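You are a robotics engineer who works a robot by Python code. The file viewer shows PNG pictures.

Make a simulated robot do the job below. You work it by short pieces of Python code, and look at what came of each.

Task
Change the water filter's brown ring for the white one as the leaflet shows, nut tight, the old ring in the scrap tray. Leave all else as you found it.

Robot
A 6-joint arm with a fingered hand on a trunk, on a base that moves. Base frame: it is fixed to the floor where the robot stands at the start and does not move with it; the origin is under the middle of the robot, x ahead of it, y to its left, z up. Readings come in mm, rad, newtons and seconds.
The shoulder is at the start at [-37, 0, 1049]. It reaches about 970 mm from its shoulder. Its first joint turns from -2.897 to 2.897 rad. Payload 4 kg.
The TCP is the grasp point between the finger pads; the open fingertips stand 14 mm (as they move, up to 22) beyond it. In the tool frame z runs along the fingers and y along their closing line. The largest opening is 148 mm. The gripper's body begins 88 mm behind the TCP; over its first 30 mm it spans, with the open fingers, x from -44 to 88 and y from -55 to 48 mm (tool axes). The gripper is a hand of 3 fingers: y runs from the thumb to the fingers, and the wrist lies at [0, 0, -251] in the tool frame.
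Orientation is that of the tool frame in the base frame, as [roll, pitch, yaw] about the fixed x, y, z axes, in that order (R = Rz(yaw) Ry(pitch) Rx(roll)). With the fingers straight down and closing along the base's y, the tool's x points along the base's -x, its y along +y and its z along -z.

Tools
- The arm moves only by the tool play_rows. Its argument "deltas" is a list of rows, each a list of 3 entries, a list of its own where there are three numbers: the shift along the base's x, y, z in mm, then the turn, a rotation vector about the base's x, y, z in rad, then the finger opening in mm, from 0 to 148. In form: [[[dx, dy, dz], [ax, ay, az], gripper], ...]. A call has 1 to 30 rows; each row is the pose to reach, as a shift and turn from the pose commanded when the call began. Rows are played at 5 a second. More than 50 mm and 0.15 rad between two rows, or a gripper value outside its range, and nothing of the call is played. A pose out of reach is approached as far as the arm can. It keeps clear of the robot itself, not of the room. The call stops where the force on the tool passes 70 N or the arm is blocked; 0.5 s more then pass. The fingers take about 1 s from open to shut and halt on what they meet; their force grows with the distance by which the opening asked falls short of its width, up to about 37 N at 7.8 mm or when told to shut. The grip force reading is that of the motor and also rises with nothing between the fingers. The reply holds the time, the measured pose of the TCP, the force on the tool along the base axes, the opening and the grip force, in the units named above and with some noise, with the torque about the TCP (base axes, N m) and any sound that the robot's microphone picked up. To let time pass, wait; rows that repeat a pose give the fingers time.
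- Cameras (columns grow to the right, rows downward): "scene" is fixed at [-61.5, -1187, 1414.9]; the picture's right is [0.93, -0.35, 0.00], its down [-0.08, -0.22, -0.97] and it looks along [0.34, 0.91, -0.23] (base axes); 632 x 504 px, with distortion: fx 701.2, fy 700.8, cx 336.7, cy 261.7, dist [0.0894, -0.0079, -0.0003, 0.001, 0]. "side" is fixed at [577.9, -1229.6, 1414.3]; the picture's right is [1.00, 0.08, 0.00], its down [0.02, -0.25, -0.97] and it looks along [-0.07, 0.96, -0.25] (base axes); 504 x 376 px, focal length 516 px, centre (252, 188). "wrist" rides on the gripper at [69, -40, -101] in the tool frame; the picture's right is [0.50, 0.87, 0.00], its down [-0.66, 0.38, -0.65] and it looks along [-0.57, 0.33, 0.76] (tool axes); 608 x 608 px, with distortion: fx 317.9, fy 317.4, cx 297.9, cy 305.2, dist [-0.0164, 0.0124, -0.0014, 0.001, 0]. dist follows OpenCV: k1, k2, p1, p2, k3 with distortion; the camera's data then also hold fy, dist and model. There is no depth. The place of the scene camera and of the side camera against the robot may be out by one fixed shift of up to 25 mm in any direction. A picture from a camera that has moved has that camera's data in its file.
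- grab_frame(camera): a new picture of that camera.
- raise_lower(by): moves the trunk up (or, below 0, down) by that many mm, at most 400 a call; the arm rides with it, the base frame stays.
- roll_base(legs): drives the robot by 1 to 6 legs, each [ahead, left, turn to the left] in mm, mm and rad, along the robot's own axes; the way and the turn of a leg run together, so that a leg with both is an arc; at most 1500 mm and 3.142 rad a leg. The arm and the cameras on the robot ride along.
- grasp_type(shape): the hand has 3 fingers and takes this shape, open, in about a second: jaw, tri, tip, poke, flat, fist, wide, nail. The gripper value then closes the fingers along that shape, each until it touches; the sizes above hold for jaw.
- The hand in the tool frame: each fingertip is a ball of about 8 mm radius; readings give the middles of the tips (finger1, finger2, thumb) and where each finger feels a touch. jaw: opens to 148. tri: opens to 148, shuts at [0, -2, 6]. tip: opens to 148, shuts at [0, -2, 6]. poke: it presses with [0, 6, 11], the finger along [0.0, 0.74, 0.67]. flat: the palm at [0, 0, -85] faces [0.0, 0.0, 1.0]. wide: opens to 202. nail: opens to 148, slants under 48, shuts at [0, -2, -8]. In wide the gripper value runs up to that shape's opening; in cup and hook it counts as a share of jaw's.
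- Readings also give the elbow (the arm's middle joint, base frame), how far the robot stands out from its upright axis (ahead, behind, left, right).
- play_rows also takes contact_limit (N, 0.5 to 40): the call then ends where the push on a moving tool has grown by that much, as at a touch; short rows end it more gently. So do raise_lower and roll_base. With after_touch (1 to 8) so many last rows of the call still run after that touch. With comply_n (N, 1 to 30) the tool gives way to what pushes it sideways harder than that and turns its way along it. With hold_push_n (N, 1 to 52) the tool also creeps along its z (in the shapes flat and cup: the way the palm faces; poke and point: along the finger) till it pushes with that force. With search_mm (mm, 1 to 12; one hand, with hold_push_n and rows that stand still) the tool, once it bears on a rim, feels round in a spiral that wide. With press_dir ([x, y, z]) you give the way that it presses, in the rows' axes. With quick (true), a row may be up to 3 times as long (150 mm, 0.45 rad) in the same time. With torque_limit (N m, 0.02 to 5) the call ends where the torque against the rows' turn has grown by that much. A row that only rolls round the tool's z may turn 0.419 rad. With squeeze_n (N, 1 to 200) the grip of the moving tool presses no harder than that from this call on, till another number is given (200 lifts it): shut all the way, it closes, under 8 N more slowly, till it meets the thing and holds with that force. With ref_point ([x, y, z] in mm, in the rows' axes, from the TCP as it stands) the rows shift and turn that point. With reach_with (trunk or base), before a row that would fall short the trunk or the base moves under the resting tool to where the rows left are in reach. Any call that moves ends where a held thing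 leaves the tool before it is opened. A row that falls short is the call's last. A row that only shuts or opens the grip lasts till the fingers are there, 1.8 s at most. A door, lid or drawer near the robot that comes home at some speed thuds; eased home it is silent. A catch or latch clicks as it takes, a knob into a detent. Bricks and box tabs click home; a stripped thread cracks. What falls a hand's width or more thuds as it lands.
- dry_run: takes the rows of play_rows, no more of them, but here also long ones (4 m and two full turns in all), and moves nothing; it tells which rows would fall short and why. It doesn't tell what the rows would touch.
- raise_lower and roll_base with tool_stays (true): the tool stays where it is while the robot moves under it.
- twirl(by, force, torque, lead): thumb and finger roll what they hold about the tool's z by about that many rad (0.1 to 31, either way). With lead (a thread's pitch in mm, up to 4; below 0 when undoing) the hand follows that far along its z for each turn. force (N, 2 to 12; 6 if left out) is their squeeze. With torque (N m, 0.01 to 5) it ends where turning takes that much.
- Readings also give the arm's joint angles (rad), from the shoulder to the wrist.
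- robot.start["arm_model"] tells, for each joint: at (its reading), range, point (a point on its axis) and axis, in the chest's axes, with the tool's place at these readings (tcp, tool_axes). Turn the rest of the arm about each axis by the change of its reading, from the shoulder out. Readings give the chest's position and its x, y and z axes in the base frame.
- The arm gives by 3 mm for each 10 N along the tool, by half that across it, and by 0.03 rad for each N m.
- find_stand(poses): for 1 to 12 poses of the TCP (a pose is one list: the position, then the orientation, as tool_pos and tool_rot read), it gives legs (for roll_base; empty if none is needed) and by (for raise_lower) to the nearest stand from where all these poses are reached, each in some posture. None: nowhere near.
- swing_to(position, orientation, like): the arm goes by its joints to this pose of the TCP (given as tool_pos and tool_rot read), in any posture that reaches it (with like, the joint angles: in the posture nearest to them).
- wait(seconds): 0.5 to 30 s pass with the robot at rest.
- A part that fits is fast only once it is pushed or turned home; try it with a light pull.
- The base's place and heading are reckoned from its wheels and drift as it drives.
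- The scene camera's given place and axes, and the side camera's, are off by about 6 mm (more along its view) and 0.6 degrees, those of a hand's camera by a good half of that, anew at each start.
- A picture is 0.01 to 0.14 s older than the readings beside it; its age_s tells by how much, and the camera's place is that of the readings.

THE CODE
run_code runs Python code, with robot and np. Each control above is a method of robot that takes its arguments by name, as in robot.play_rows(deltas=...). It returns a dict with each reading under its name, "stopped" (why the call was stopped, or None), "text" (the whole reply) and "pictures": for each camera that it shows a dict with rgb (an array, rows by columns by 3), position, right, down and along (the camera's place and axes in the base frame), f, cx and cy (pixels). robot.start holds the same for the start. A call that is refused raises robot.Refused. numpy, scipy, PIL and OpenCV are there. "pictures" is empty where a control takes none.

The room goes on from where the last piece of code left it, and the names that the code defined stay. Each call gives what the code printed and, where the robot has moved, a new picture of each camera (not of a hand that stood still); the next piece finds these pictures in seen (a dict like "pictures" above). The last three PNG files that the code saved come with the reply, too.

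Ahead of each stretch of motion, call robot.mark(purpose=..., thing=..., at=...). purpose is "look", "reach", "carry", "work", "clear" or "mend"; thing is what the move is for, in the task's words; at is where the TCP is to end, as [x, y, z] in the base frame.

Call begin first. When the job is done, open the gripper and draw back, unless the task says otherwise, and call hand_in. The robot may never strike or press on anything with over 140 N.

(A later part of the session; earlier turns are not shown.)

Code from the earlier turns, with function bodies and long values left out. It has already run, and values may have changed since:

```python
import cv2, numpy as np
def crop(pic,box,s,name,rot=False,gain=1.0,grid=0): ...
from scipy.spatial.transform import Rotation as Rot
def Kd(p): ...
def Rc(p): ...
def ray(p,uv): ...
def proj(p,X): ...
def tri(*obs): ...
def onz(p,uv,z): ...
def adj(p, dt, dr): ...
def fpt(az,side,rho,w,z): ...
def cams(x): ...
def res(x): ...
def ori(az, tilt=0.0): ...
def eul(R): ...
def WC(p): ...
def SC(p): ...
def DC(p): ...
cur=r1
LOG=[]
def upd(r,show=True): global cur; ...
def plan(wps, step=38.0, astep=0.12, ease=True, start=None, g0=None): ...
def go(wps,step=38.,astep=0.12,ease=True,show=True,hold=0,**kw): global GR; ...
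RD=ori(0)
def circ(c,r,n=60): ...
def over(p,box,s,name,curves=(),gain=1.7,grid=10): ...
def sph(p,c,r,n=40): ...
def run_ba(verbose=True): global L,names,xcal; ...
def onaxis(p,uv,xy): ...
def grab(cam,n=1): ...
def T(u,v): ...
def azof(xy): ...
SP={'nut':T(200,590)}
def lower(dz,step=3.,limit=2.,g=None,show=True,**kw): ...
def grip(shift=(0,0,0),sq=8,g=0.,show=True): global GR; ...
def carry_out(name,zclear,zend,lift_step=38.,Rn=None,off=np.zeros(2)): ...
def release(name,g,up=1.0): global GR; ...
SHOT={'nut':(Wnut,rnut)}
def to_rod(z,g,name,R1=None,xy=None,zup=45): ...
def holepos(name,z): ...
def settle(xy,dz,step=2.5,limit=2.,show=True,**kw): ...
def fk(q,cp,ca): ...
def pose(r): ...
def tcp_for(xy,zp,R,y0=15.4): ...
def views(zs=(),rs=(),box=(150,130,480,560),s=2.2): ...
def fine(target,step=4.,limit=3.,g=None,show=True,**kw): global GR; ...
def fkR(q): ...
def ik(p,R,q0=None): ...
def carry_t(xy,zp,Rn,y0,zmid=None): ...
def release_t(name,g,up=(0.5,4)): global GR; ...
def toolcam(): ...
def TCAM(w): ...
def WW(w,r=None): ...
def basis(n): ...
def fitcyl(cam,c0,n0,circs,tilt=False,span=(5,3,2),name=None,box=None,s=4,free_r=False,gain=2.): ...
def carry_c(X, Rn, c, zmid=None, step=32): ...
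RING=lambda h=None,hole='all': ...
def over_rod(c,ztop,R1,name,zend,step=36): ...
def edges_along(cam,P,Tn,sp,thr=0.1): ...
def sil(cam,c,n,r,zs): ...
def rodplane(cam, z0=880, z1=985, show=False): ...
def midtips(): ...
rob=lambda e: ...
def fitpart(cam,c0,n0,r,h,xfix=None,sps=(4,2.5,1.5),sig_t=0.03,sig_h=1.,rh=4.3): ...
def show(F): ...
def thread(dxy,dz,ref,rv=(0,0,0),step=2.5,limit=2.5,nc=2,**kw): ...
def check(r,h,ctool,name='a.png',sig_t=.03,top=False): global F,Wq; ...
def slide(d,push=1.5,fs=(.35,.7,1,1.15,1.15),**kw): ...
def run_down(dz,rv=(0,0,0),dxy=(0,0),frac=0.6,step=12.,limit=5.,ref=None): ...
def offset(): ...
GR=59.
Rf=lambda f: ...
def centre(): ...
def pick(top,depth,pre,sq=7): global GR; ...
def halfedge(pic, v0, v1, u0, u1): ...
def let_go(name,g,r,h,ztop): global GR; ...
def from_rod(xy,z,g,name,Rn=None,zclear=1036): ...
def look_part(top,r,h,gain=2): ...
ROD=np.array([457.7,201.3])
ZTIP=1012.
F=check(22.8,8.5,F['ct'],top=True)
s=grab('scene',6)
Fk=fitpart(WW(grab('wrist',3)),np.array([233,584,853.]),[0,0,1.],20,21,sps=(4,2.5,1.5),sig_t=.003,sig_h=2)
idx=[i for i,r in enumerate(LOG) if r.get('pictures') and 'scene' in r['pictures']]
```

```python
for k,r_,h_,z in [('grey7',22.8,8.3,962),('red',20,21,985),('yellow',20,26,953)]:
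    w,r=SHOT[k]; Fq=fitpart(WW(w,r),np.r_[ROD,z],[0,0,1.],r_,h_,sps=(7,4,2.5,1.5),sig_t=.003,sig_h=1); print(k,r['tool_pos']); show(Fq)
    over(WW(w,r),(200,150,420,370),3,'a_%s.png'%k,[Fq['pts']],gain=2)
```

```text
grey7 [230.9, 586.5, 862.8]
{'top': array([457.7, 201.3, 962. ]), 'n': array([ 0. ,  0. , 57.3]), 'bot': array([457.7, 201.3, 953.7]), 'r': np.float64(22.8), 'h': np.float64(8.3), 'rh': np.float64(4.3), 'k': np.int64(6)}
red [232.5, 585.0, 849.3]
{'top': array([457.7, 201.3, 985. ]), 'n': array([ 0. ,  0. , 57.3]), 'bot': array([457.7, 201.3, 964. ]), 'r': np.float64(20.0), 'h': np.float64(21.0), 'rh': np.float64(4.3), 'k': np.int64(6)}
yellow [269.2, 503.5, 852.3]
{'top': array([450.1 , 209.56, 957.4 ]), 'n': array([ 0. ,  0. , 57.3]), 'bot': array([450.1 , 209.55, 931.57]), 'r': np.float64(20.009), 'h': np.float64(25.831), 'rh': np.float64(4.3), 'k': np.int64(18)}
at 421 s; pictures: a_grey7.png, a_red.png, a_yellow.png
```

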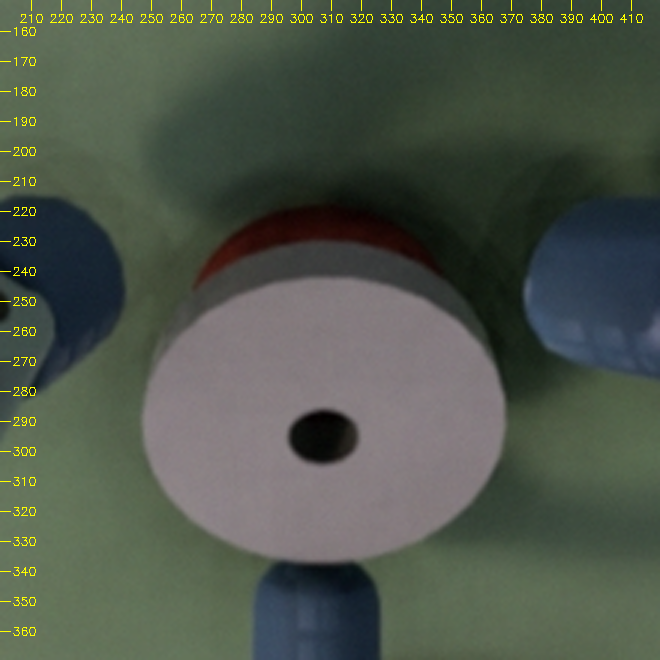

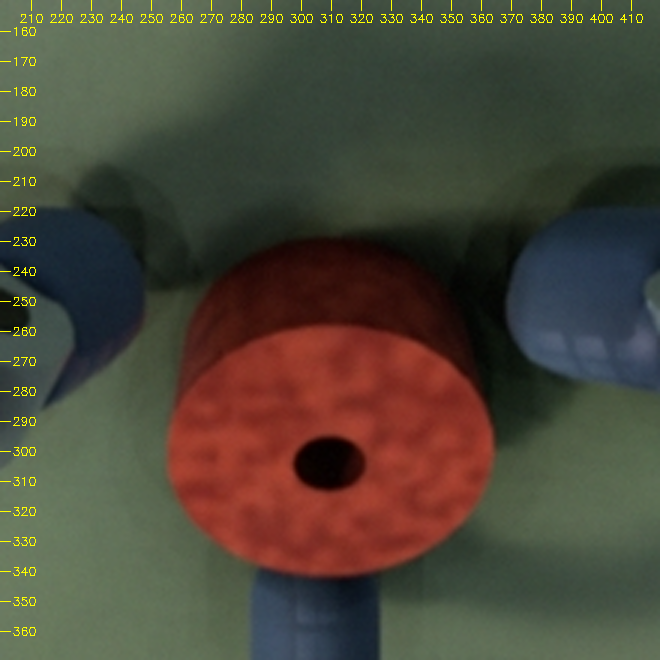

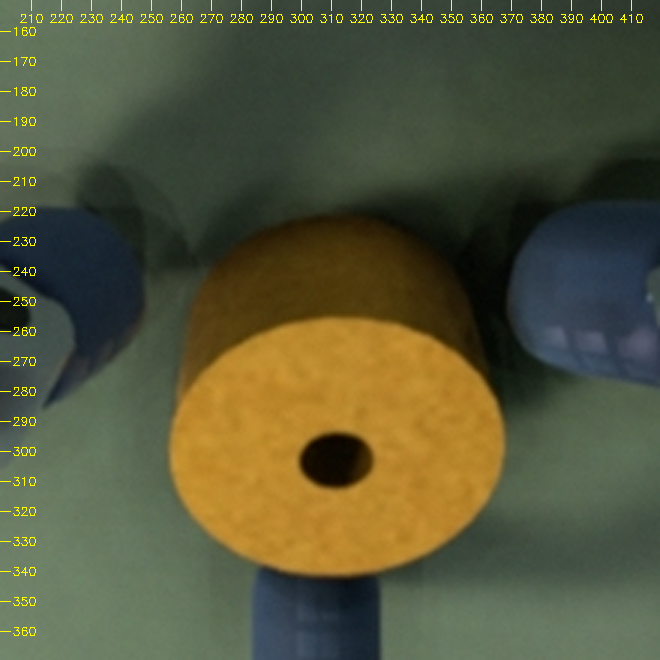

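```python
pick(Fk['top']-[0,0,1],9,52,sq=8)
check(20,20.6,np.array([0,-0.5,-3.]),top=True)
```

```text
time_s: 423.2
tool_pos: [235.4, 585.9, 850.4]
tool_rot: [-3.139, -0.004, 2.333]
ft_force: [0.6, -0.2, 0.4]
moment: [-0.01, -0.01, 0.02]
opening: 35.7
gripper_force: 7.8
shape: tip
fingertips: [[22.0, 13.4, 6.0], [-23.4, 14.5, 7.0], [-0.6, -26.9, 7.2]]
touch: [[17.1, 10.5, 6.5], [-18.8, 10.4, 6.6], [-1.0, -19.9, 5.8]]
joint angles: [-0.389, 0.452, 0.0, 1.787, -0.096, 0.74, 0.098]
joints allow a turn about the tool's z of: [2.793, -2.967]
{'top': array([235.22, 585.73, 853.59]), 'n': array([-0.1, -0.3, 57.3]), 'bot': array([235.26, 585.85, 832.83]), 'r': np.float64(19.962), 'h': np.float64(20.763), 'rh': np.float64(4.235), 'k': np.int64(119)}
at 423 s; pictures: scene, wrist, side, a.png
```

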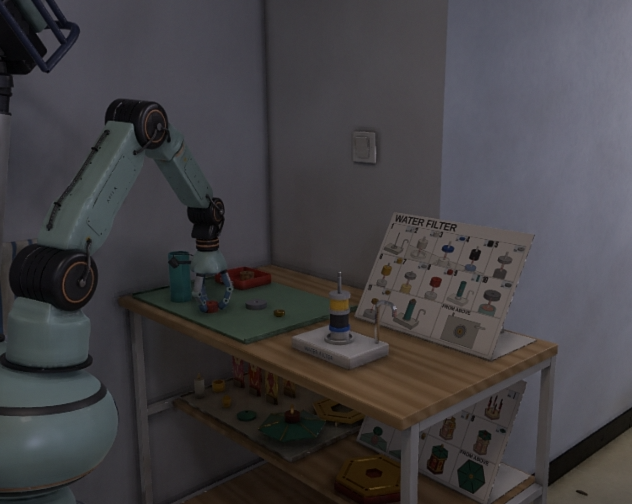

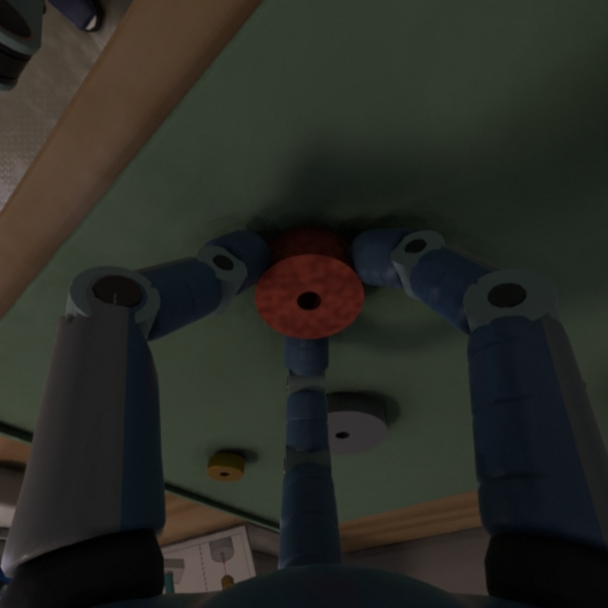

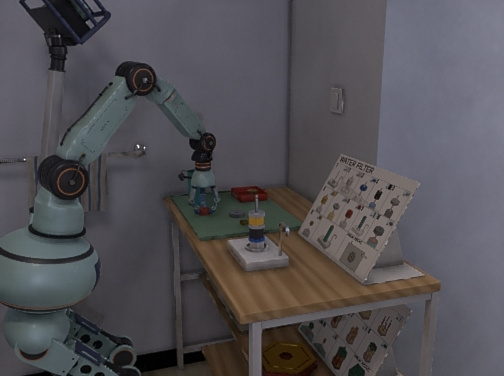

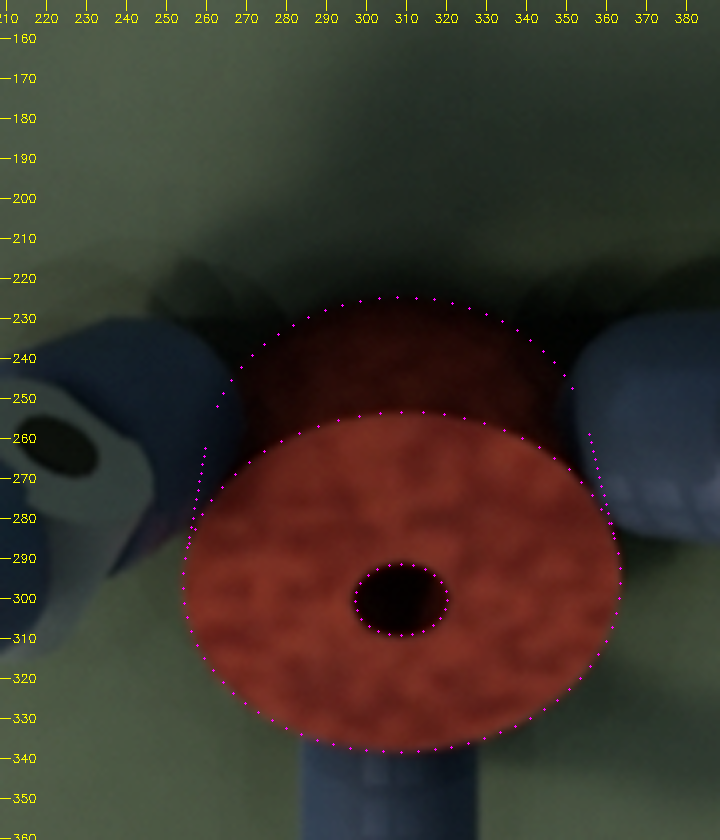

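```python
over_rod(F['ct'],ZTIP+22+6,RD,"red ring",982)
check(20,21,F['ct'],top=True); print(offset())
s=grab('scene',6); crop(s,(315,235,365,295),12,'c.png',gain=2)
```

```text
time_s: 426.9
tool_pos: [456.0, 202.1, 1035.5]
tool_rot: [3.136, 0.005, 1.573]
ft_force: [0.0, 0.0, -0.9]
moment: [0.0, -0.01, 0.02]
opening: 35.3
gripper_force: 7.8
shape: tip
fingertips: [[22.0, 13.4, 6.0], [-23.3, 12.9, 6.1], [-0.6, -26.9, 7.2]]
touch: [[16.4, 10.0, 6.2], [-19.7, 9.2, 4.9], [-1.6, -20.4, 4.8]]
joint angles: [0.49, 0.415, 0.0, 1.264, 0.084, 1.299, -0.103]
joints allow a turn about the tool's z of: [2.967, -2.793]
{'top': array([ 455.08,  202.07, 1039.67]), 'n': array([-1.5,  0.7, 57.3]), 'bot': array([ 455.63,  201.8 , 1018.89]), 'r': np.float64(19.766), 'h': np.float64(20.79), 'rh': np.float64(4.159), 'k': np.int64(124)}
rod seen [-1.2  -0.02  3.95] 17 part off: sideways -0.22 along -1.58 gap 6.9
[ 1.08 -1.18]
at 427 s; pictures: scene, wrist, side, a.png, c.png
```

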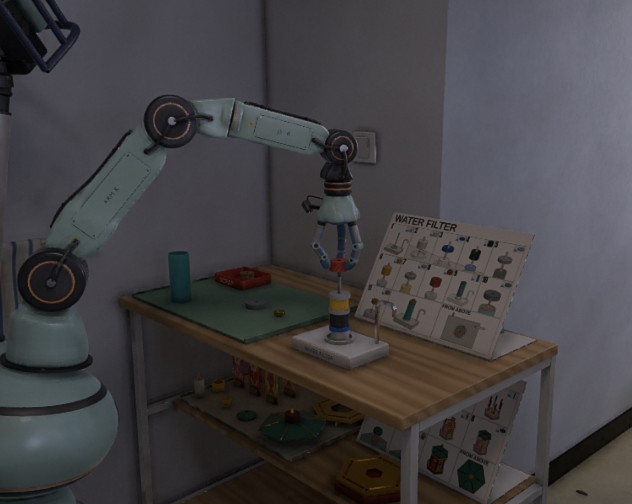

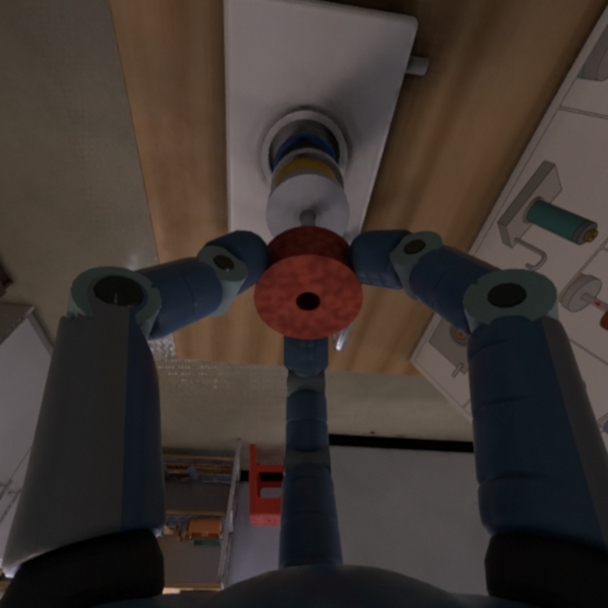

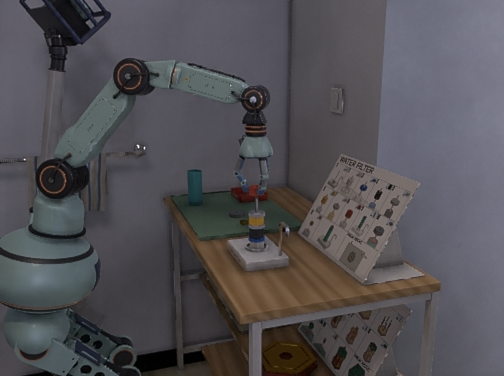

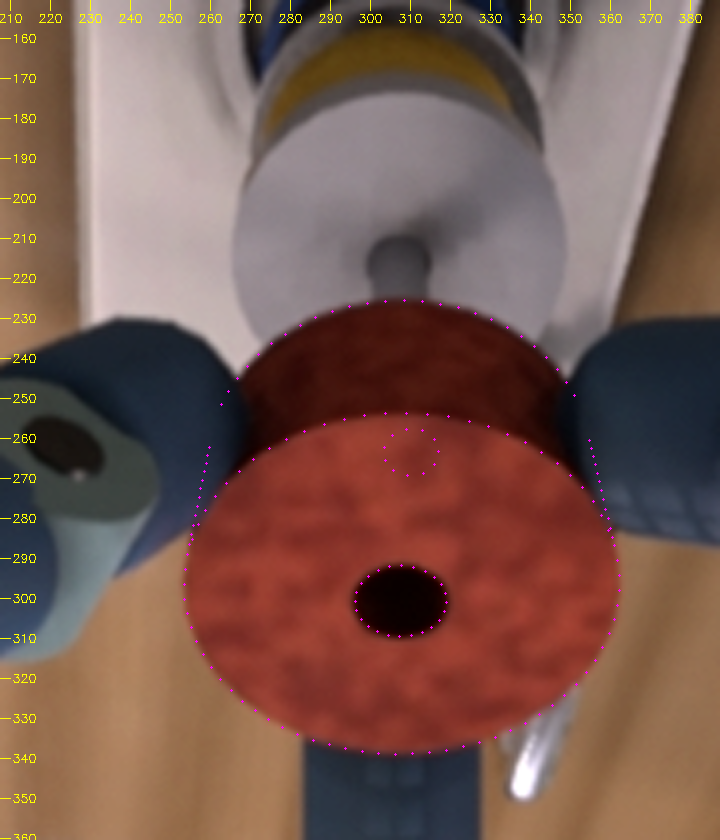

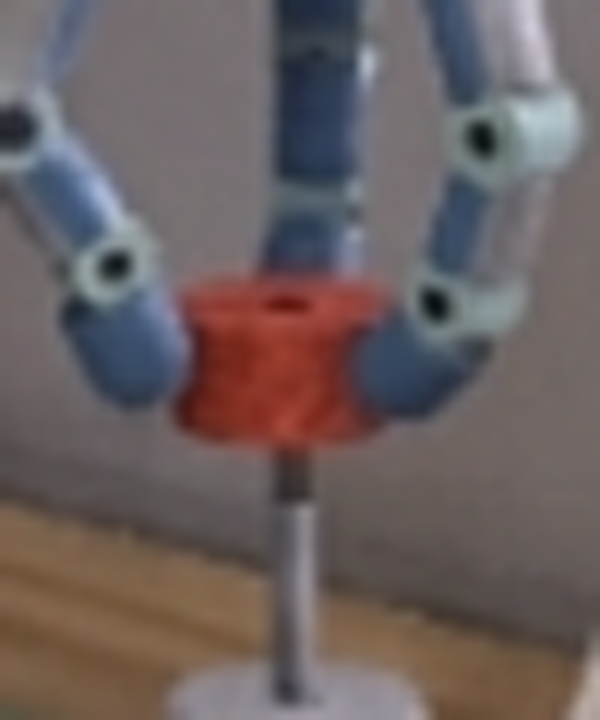

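```python
thread((2.0,-1.2),15,F['bot'],rv=(0.006,0.015,0))
check(20,21,F['ct'],top=True); print(offset())
s=grab('scene',6); crop(s,(315,240,365,300),12,'c.png',gain=2)
```

```text
time_s: 428.4
tool_pos: [459.2, 200.9, 1021.1]
tool_rot: [-3.133, -0.001, 1.575]
ft_force: [-0.4, -0.6, -0.7]
moment: [-0.02, -0.03, 0.02]
opening: 35.7
gripper_force: 8.0
shape: tip
fingertips: [[23.0, 11.8, 6.2], [-23.3, 12.9, 6.1], [-0.6, -26.9, 7.2]]
touch: [[17.0, 9.6, 5.7], [-19.5, 10.4, 5.9], [-1.2, -19.7, 6.1]]
joint angles: [0.492, 0.443, 0.0, 1.26, 0.089, 1.29, -0.108]
joints allow a turn about the tool's z of: [2.967, -2.793]
{'top': array([ 458.06,  200.69, 1025.  ]), 'n': array([-1.1,  0.4, 57.3]), 'bot': array([ 458.45,  200.54, 1004.16]), 'r': np.float64(19.786), 'h': np.float64(20.843), 'rh': np.float64(4.146), 'k': np.int64(126)}
rod seen [-0.35  0.    3.73] 18 part off: sideways 0.57 along 1.04 gap -7.8
[-1.04  0.57]
at 428 s; pictures: scene, wrist, side, a.png, c.png
```

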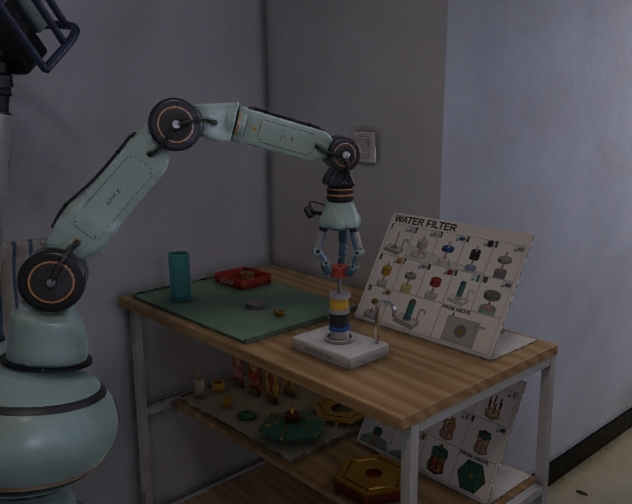

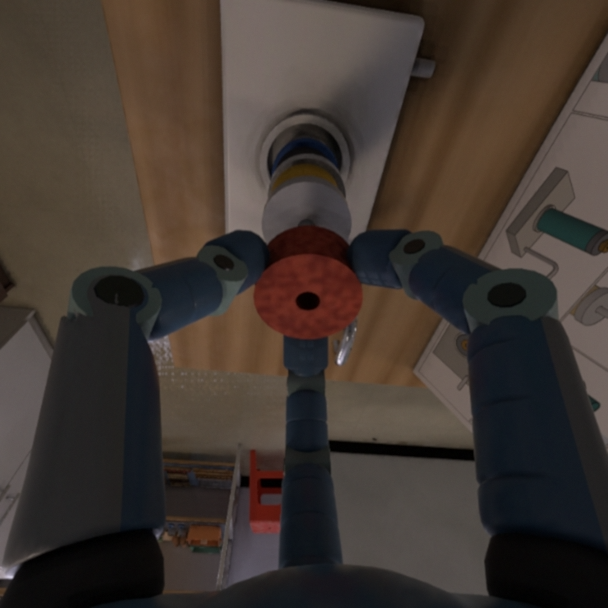

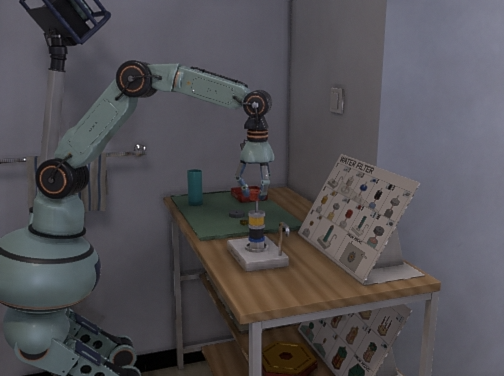

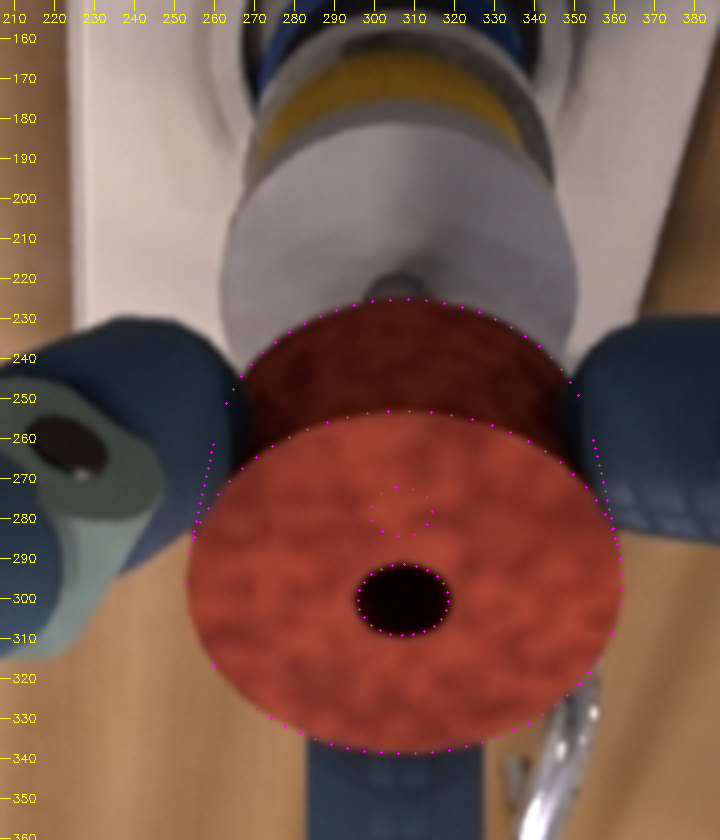

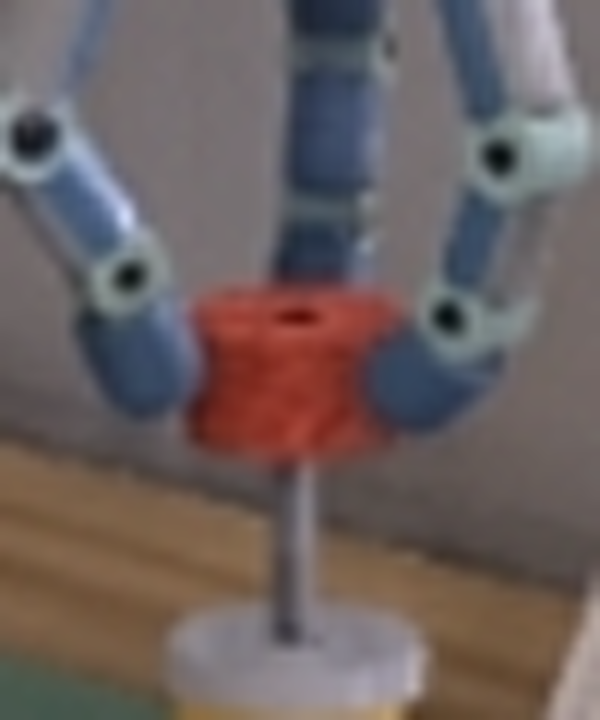

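```python
run_down(40.5,dxy=(-0.3,0.2),frac=0.25,ref=pose(cur)[0],step=10.5)
check(20,21,F['ct'],top=True)
```

```text
time_s: 429.5
tool_pos: [458.7, 200.8, 1019.2]
tool_rot: [-3.133, -0.001, 1.575]
ft_force: [-0.4, 0.7, -0.3]
moment: [0.0, 0.01, -0.01]
opening: 37.5
gripper_force: 8.0
shape: tip
fingertips: [[22.6, 12.2, 5.2], [-23.4, 12.9, 4.4], [-0.6, -26.9, 7.2]]
touch: [[16.9, 8.6, 5.3], [-19.0, 9.9, 5.0], [-0.6, -20.2, 5.9]]
joint angles: [0.49, 0.445, 0.0, 1.265, 0.089, 1.283, -0.108]
joints allow a turn about the tool's z of: [2.967, -2.793]
stopped in row 2: the force on the tool changed by as much as was asked; the commanded pose now lies on the row's line, as far along as the tool got
{'top': array([ 457.96,  201.07, 1022.86]), 'n': array([-0.3,  0. , 57.3]), 'bot': array([ 458.07,  201.07, 1001.97]), 'r': np.float64(19.816), 'h': np.float64(20.882), 'rh': np.float64(4.136), 'k': np.int64(123)}
at 429 s; pictures: scene, wrist, side, a.png
```

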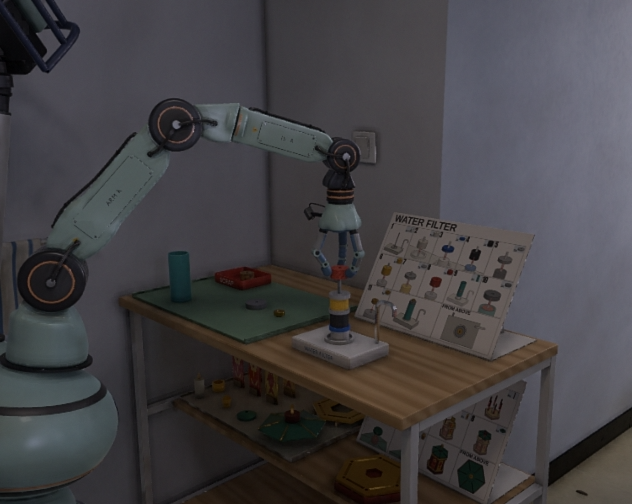

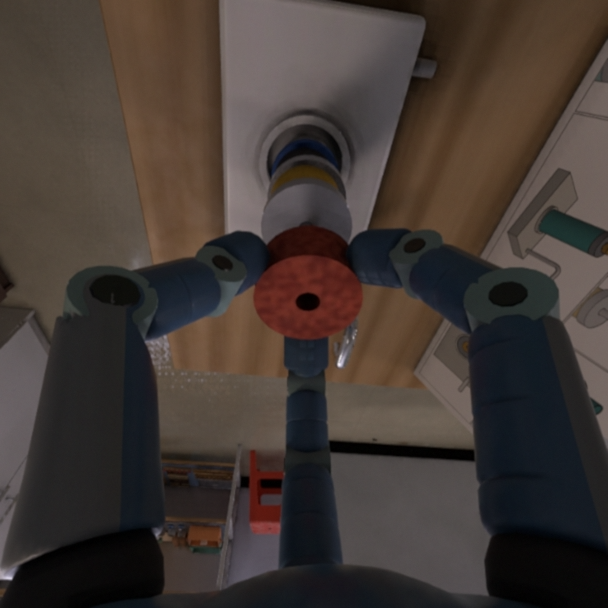

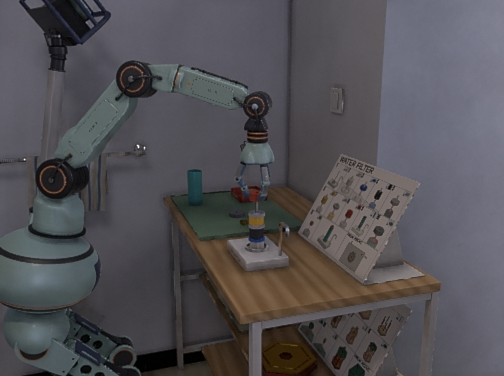

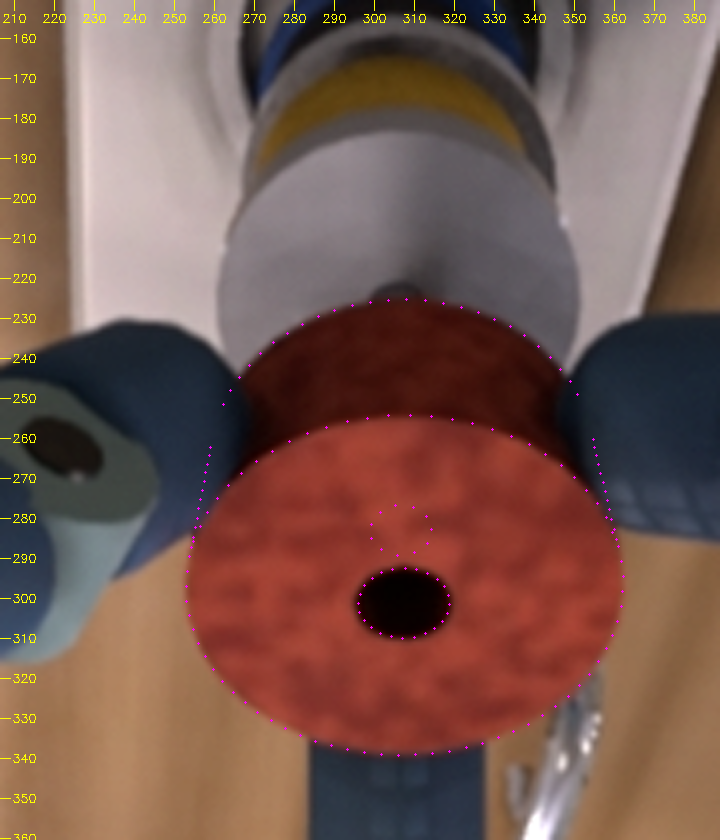

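```python
def wiggle(r=0.6,push=2.,pts=((1,0),(0,1),(-1,0),(0,-1),(0,0))):
    return upd(robot.play_rows(deltas=[[[float(r*a),float(r*b),0],[0,0,0],float(GR)] for a,b in pts],hold_push_n=push,press_dir=[0,0,-1]))
wiggle()
check(20,21,F['ct'],top=True)
```

```text
time_s: 430.8
tool_pos: [457.8, 200.3, 1014.8]
tool_rot: [-3.131, -0.001, 1.575]
ft_force: [0.5, -0.9, -0.5]
moment: [-0.02, 0.03, 0.0]
opening: 37.6
gripper_force: 7.7
shape: tip
fingertips: [[22.3, 12.8, 4.8], [-23.4, 12.9, 4.4], [-0.6, -26.9, 7.2]]
touch: [[17.0, 9.8, 6.2], [-18.7, 9.3, 5.4], [-0.9, -20.5, 4.7]]
joint angles: [0.49, 0.445, 0.0, 1.276, 0.089, 1.272, -0.108]
joints allow a turn about the tool's z of: [2.967, -2.793]
{'top': array([ 457.23,  200.68, 1018.79]), 'n': array([-0.1,  0.3, 57.3]), 'bot': array([457.27, 200.56, 997.94]), 'r': np.float64(19.798), 'h': np.float64(20.852), 'rh': np.float64(4.171), 'k': np.int64(125)}
at 431 s; pictures: scene, wrist, side, a.png
```

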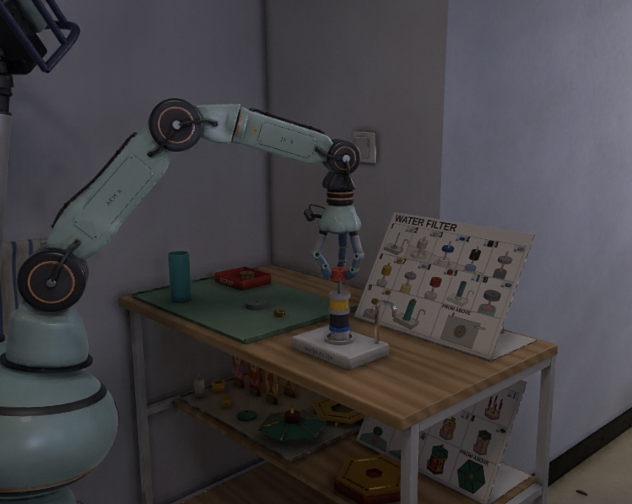

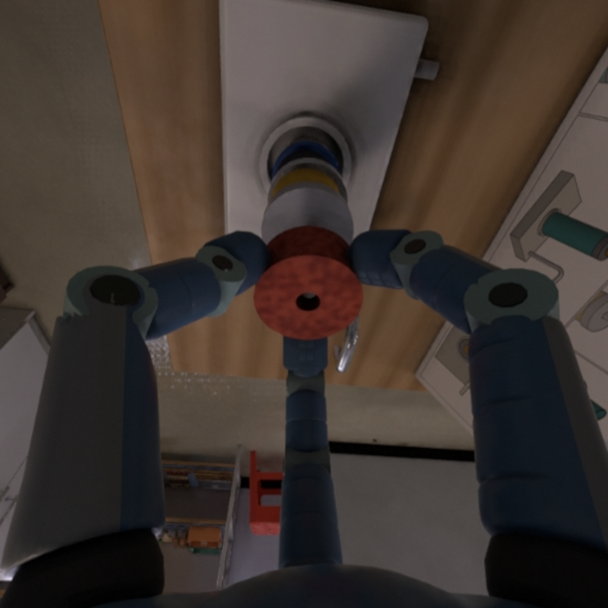

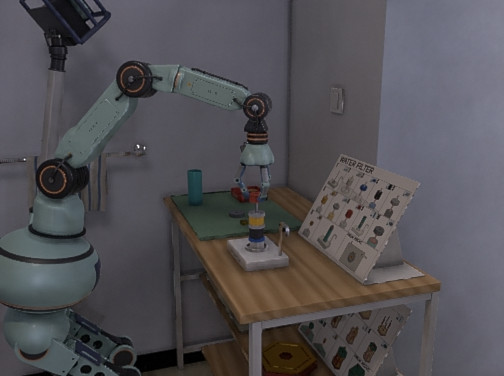

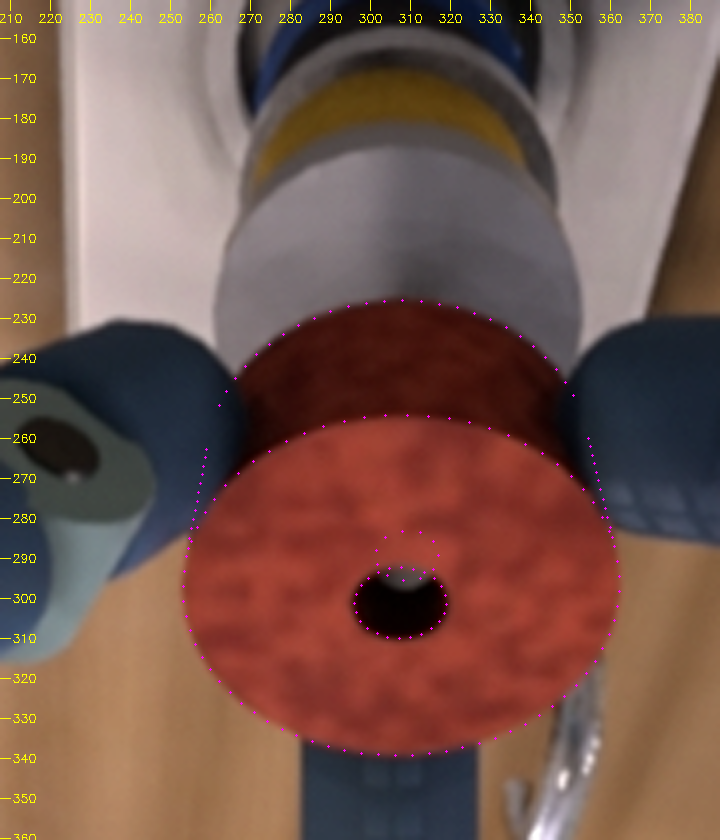

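```python
run_down(34.3,dxy=(0.4,0.3),frac=0.3,ref=pose(cur)[0],step=11.5)
check(20,21,F['ct'],top=True)
```

```text
time_s: 432.6
tool_pos: [458.3, 201.0, 980.4]
tool_rot: [-3.133, -0.001, 1.575]
ft_force: [-0.1, -0.2, 2.5]
moment: [-0.04, 0.01, -0.04]
opening: 37.7
gripper_force: 8.0
shape: tip
fingertips: [[22.3, 12.8, 4.8], [-23.4, 12.9, 4.4], [-0.6, -26.9, 7.2]]
touch: [[18.1, 10.3, 5.4], [-18.9, 8.5, 4.9], [-0.8, -20.0, 4.4]]
joint angles: [0.483, 0.471, 0.0, 1.332, 0.091, 1.189, -0.108]
joints allow a turn about the tool's z of: [2.967, -2.793]
{'top': array([457.76, 201.64, 984.79]), 'n': array([ 0.1,  0.1, 57.3]), 'bot': array([457.72, 201.62, 963.77]), 'r': np.float64(19.847), 'h': np.float64(21.023), 'rh': np.float64(4.487), 'k': np.int64(117)}
at 433 s; pictures: scene, wrist, side, a.png
```

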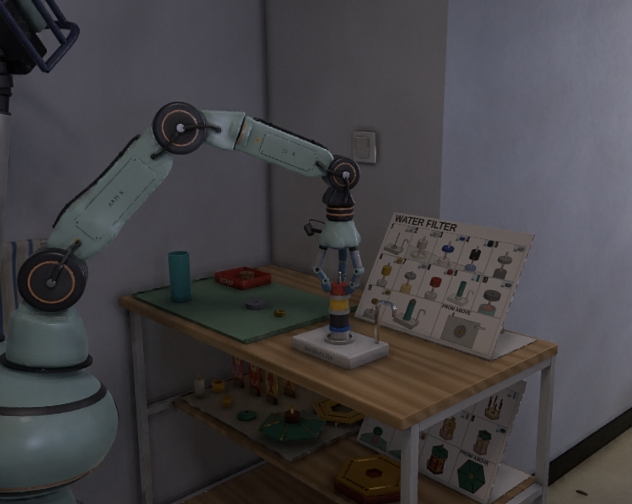

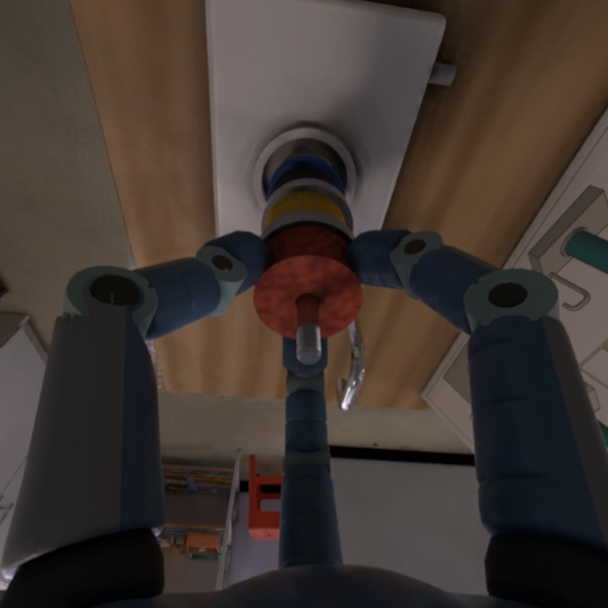

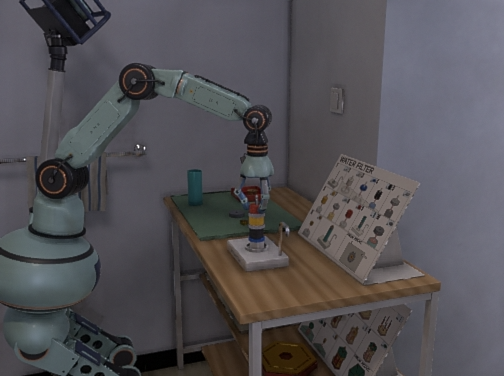

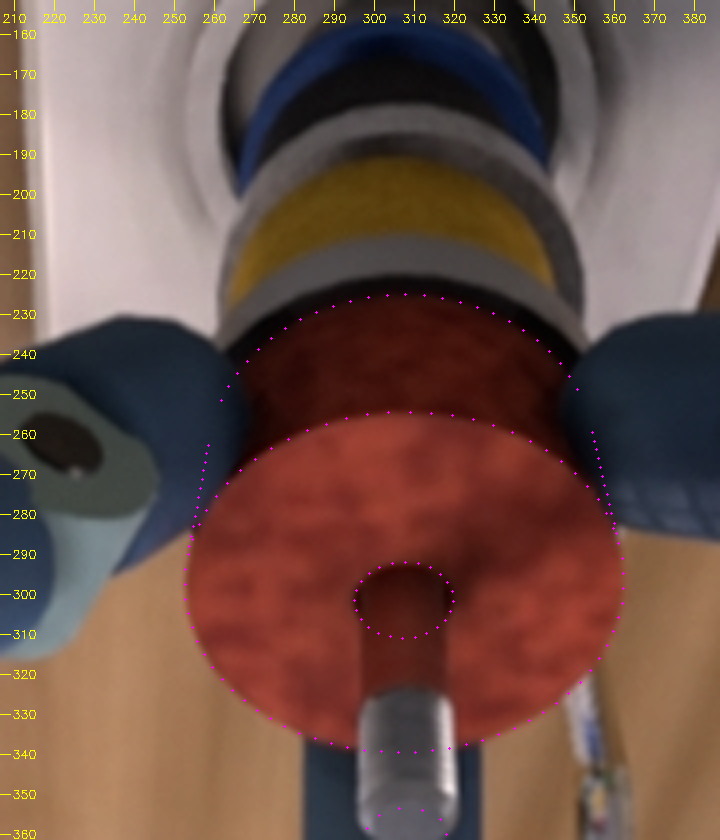

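```python
let_go("red ring",62,20,21,985)
print(azof(np.array((178.5,718.7))))
from_rod((178.5,718.7),984,80,"sleeve")
w=grab('wrist',3); Wq=WW(w)
Fk=fitpart(Wq,np.array([178.5,718.7,967.]),[0,0,1.],27.4,136,sps=(10,7,4,2.5,1.5),sig_t=.003,sig_h=3,rh=24.); show(Fk)
over(Wq,(200,100,420,370),3.5,'a.png',[Fk['pts']],gain=2)
```

```text
{'top': array([458.46, 201.33, 984.19]), 'n': array([-0.1,  0.1, 57.3]), 'bot': array([458.48, 201.31, 963.2 ]), 'r': np.float64(20.035), 'h': np.float64(20.99), 'rh': np.float64(4.491), 'k': np.int64(132)}
56.88865803962798
time_s: 438.4
tool_pos: [176.8, 718.8, 982.7]
tool_rot: [-3.138, -0.006, 2.564]
ft_force: [0.4, 0.9, 1.2]
moment: [0.02, 0.01, -0.04]
opening: 79.8
gripper_force: 0.1
shape: tip
fingertips: [[41.8, 24.3, 6.2], [-41.6, 24.2, 6.6], [0.3, -48.1, 6.2]]
joint angles: [-0.654, 0.459, 0.0, 1.372, -0.113, 1.173, 0.106]
joints allow a turn about the tool's z of: [2.793, -2.967]
{'top': array([177.9 , 717.81, 966.75]), 'n': array([ 0. ,  0. , 57.3]), 'bot': array([177.9 , 717.74, 835.43]), 'r': np.float64(27.494), 'h': np.float64(131.312), 'rh': np.float64(24.037), 'k': np.int64(128)}
at 438 s; pictures: scene, wrist, side, b.png, a.png
```

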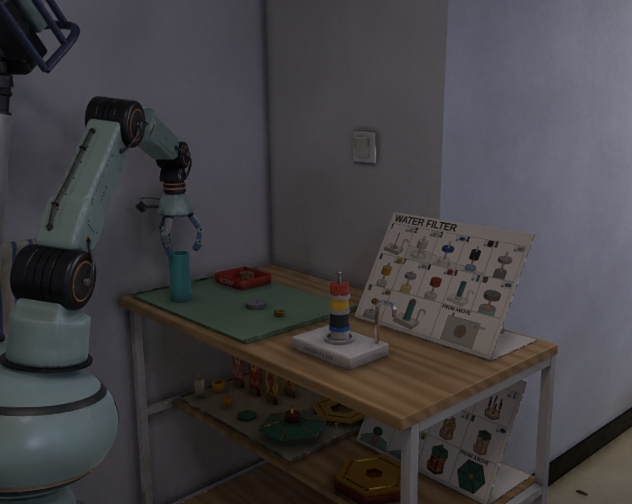

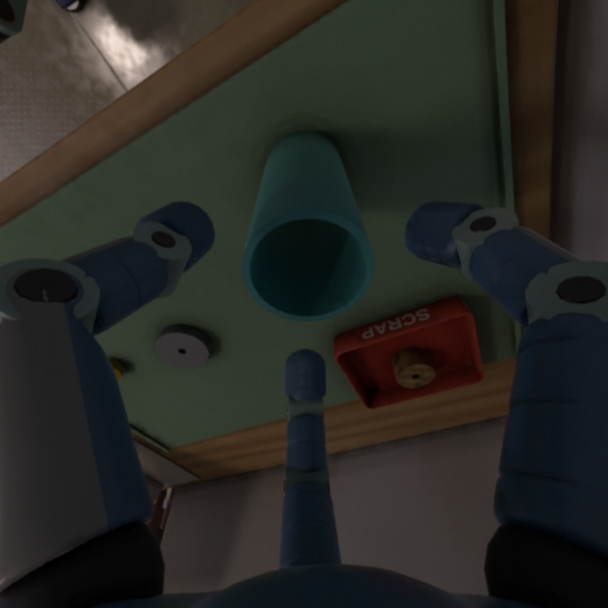

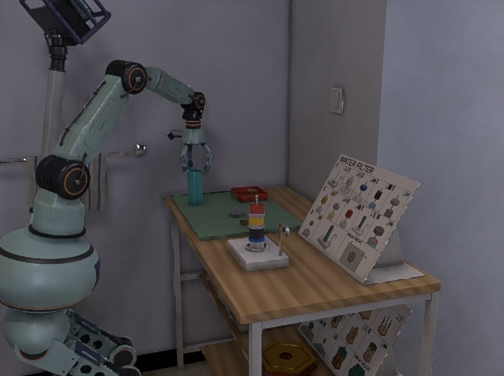

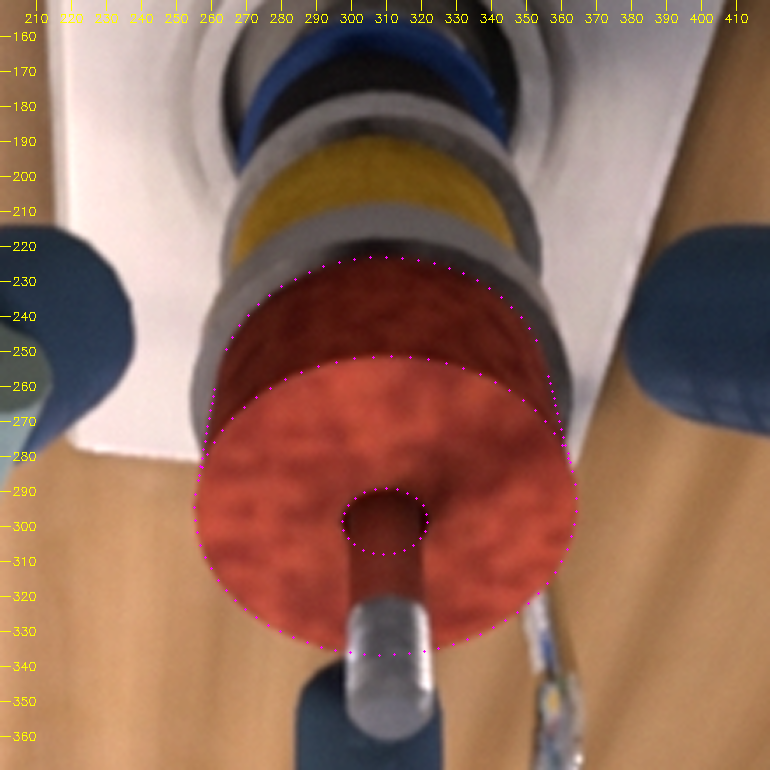

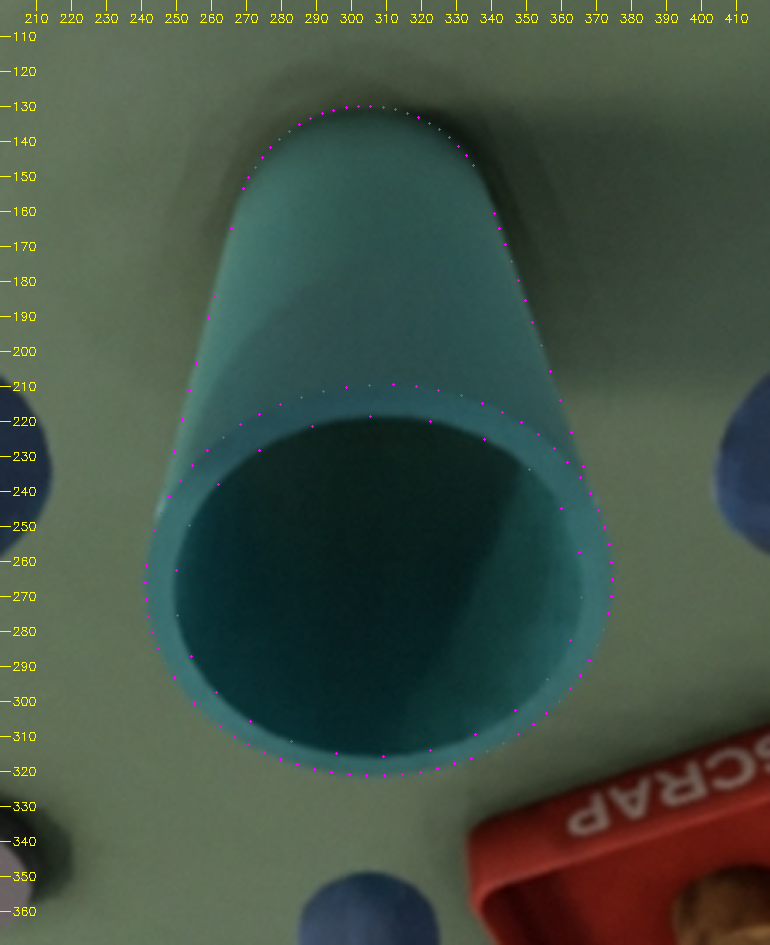

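```python
pick(Fk['top']-[1.3,0,1],18,68,sq=12)
def check_sleeve(ct,name='a.png',n0=None,h=134.,sps=(7,4,2.5,1.5)):
    global Wq,F
    w=grab('wrist',4); p,R=pose(cur); Wq=WW(w)
    F=fitpart(Wq,p+R@ct,[0,0,1.] if n0 is None else n0,27.45,h,xfix=None,sps=sps,sig_t=.03,sig_h=.3,rh=24.); show(F); F['ct']=R.T@(F['top']-p); F['nt']=R.T@F['n']; print('ct',F['ct'],'nt',F['nt'])
    over(Wq,(210,110,410,390),3.4,name,[F['pts']],gain=1.8); return F
check_sleeve(np.array([0,-0.5,-12.5]));
```

```text
time_s: 440.3
tool_pos: [177.5, 718.2, 954.1]
tool_rot: [-3.14, -0.006, 2.564]
ft_force: [-0.8, 0.2, 0.1]
moment: [-0.01, 0.04, -0.02]
opening: 52.5
gripper_force: 11.8
shape: tip
fingertips: [[29.1, 15.0, 6.7], [-30.4, 17.5, 6.3], [0.2, -32.4, 6.1]]
touch: [[24.5, 15.0, 6.4], [-26.7, 14.4, 5.6], [-0.8, -26.8, 5.8]]
joint angles: [-0.648, 0.485, 0.0, 1.412, -0.115, 1.105, 0.106]
joints allow a turn about the tool's z of: [2.793, -2.967]
{'top': array([178.79, 717.23, 965.17]), 'n': array([-0. , -0.6, 57.3]), 'bot': array([178.83, 718.61, 831.22]), 'r': np.float64(27.544), 'h': np.float64(133.956), 'rh': np.float64(24.009), 'k': np.int64(118)}
ct [ -1.35  -0.18 -10.85] nt [ 0.   -0.01 -1.  ]
at 440 s; pictures: scene, wrist, side, a.png
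```

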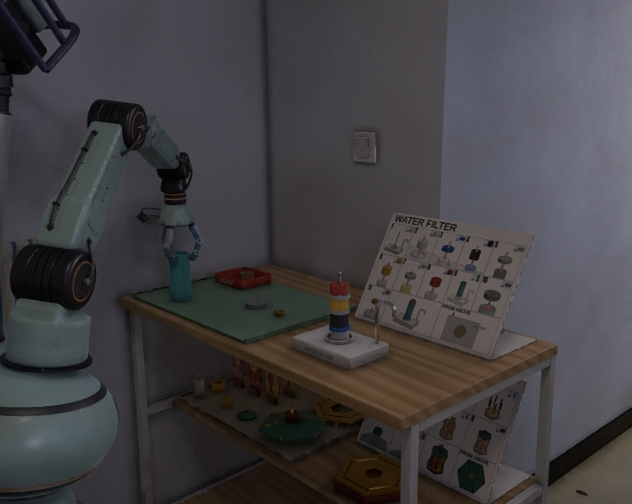

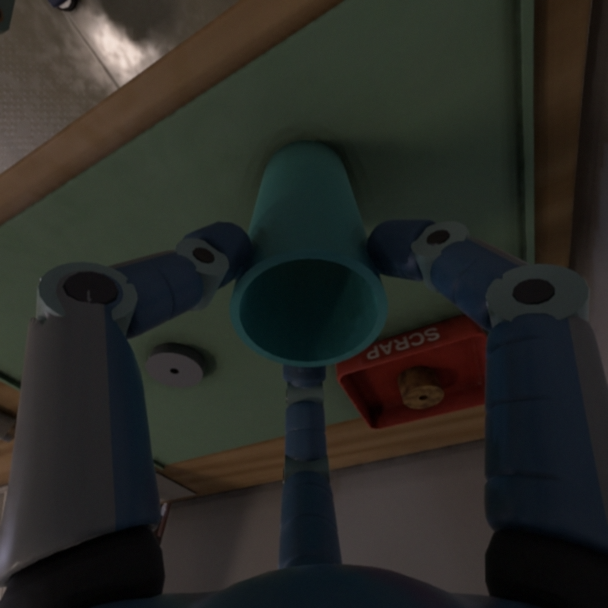

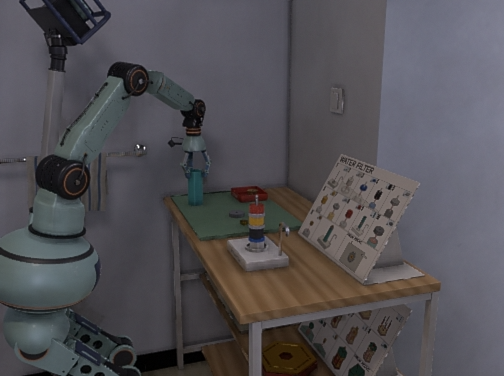

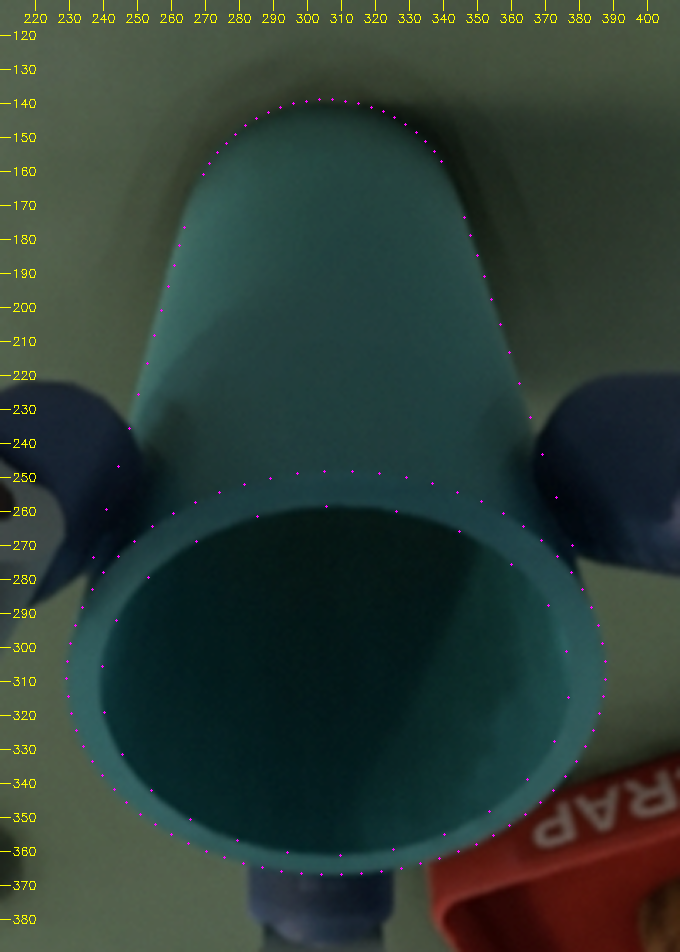

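```python
p,R=pose(cur); CT=F['ct'].copy(); cb=np.array([-0.8,0,123.])
t=np.r_[ROD,994]-RD@cb; print(t)
rv=Rot.from_matrix(RD@R.T).as_rotvec(); Rf=lambda f:Rot.from_rotvec(f*rv).as_matrix()@R
wps=[(p+[0,0,28],R,GR),([*(p[:2]*0.85+t[:2]*0.15),1060],Rf(.15),GR),([*(p[:2]*0.35+t[:2]*0.65),1155],Rf(.7),GR),([*(p[:2]*0.04+t[:2]*0.96),1156],RD,GR),([*t[:2],1142],RD,GR),(t,RD,GR)]
rows=plan(wps,32,0.12,True); print(len(rows)); print(robot.dry_run(deltas=rows)['text'])
P=p+np.array([r[0] for r in rows]); print(np.c_[np.linalg.norm(P[:,:2]-ROD,axis=1),P[:,2]-123.5].round(0).T)
```

```text
[ 457.7  202.1 1117. ]
22
every row is in reach
fingertips at the last pose, as now bent (base frame): [[474.0, 232.0, 1112.0], [475.0, 172.0, 1112.0], [425.0, 203.0, 1112.0]]
[[ 588.  586.  572.  547.  517.  488.  458.  425.  390.  353.  315.  277.  239.  203.  166.  131.   97.   66.   38.   13.    1.    1.]
 [ 851.  870.  890.  909.  927.  943.  958.  974.  989. 1003. 1015. 1024. 1030. 1032. 1032. 1032. 1032. 1032. 1032. 1029. 1014.  994.]]
at 440 s; pictures: scene, wrist, side
```

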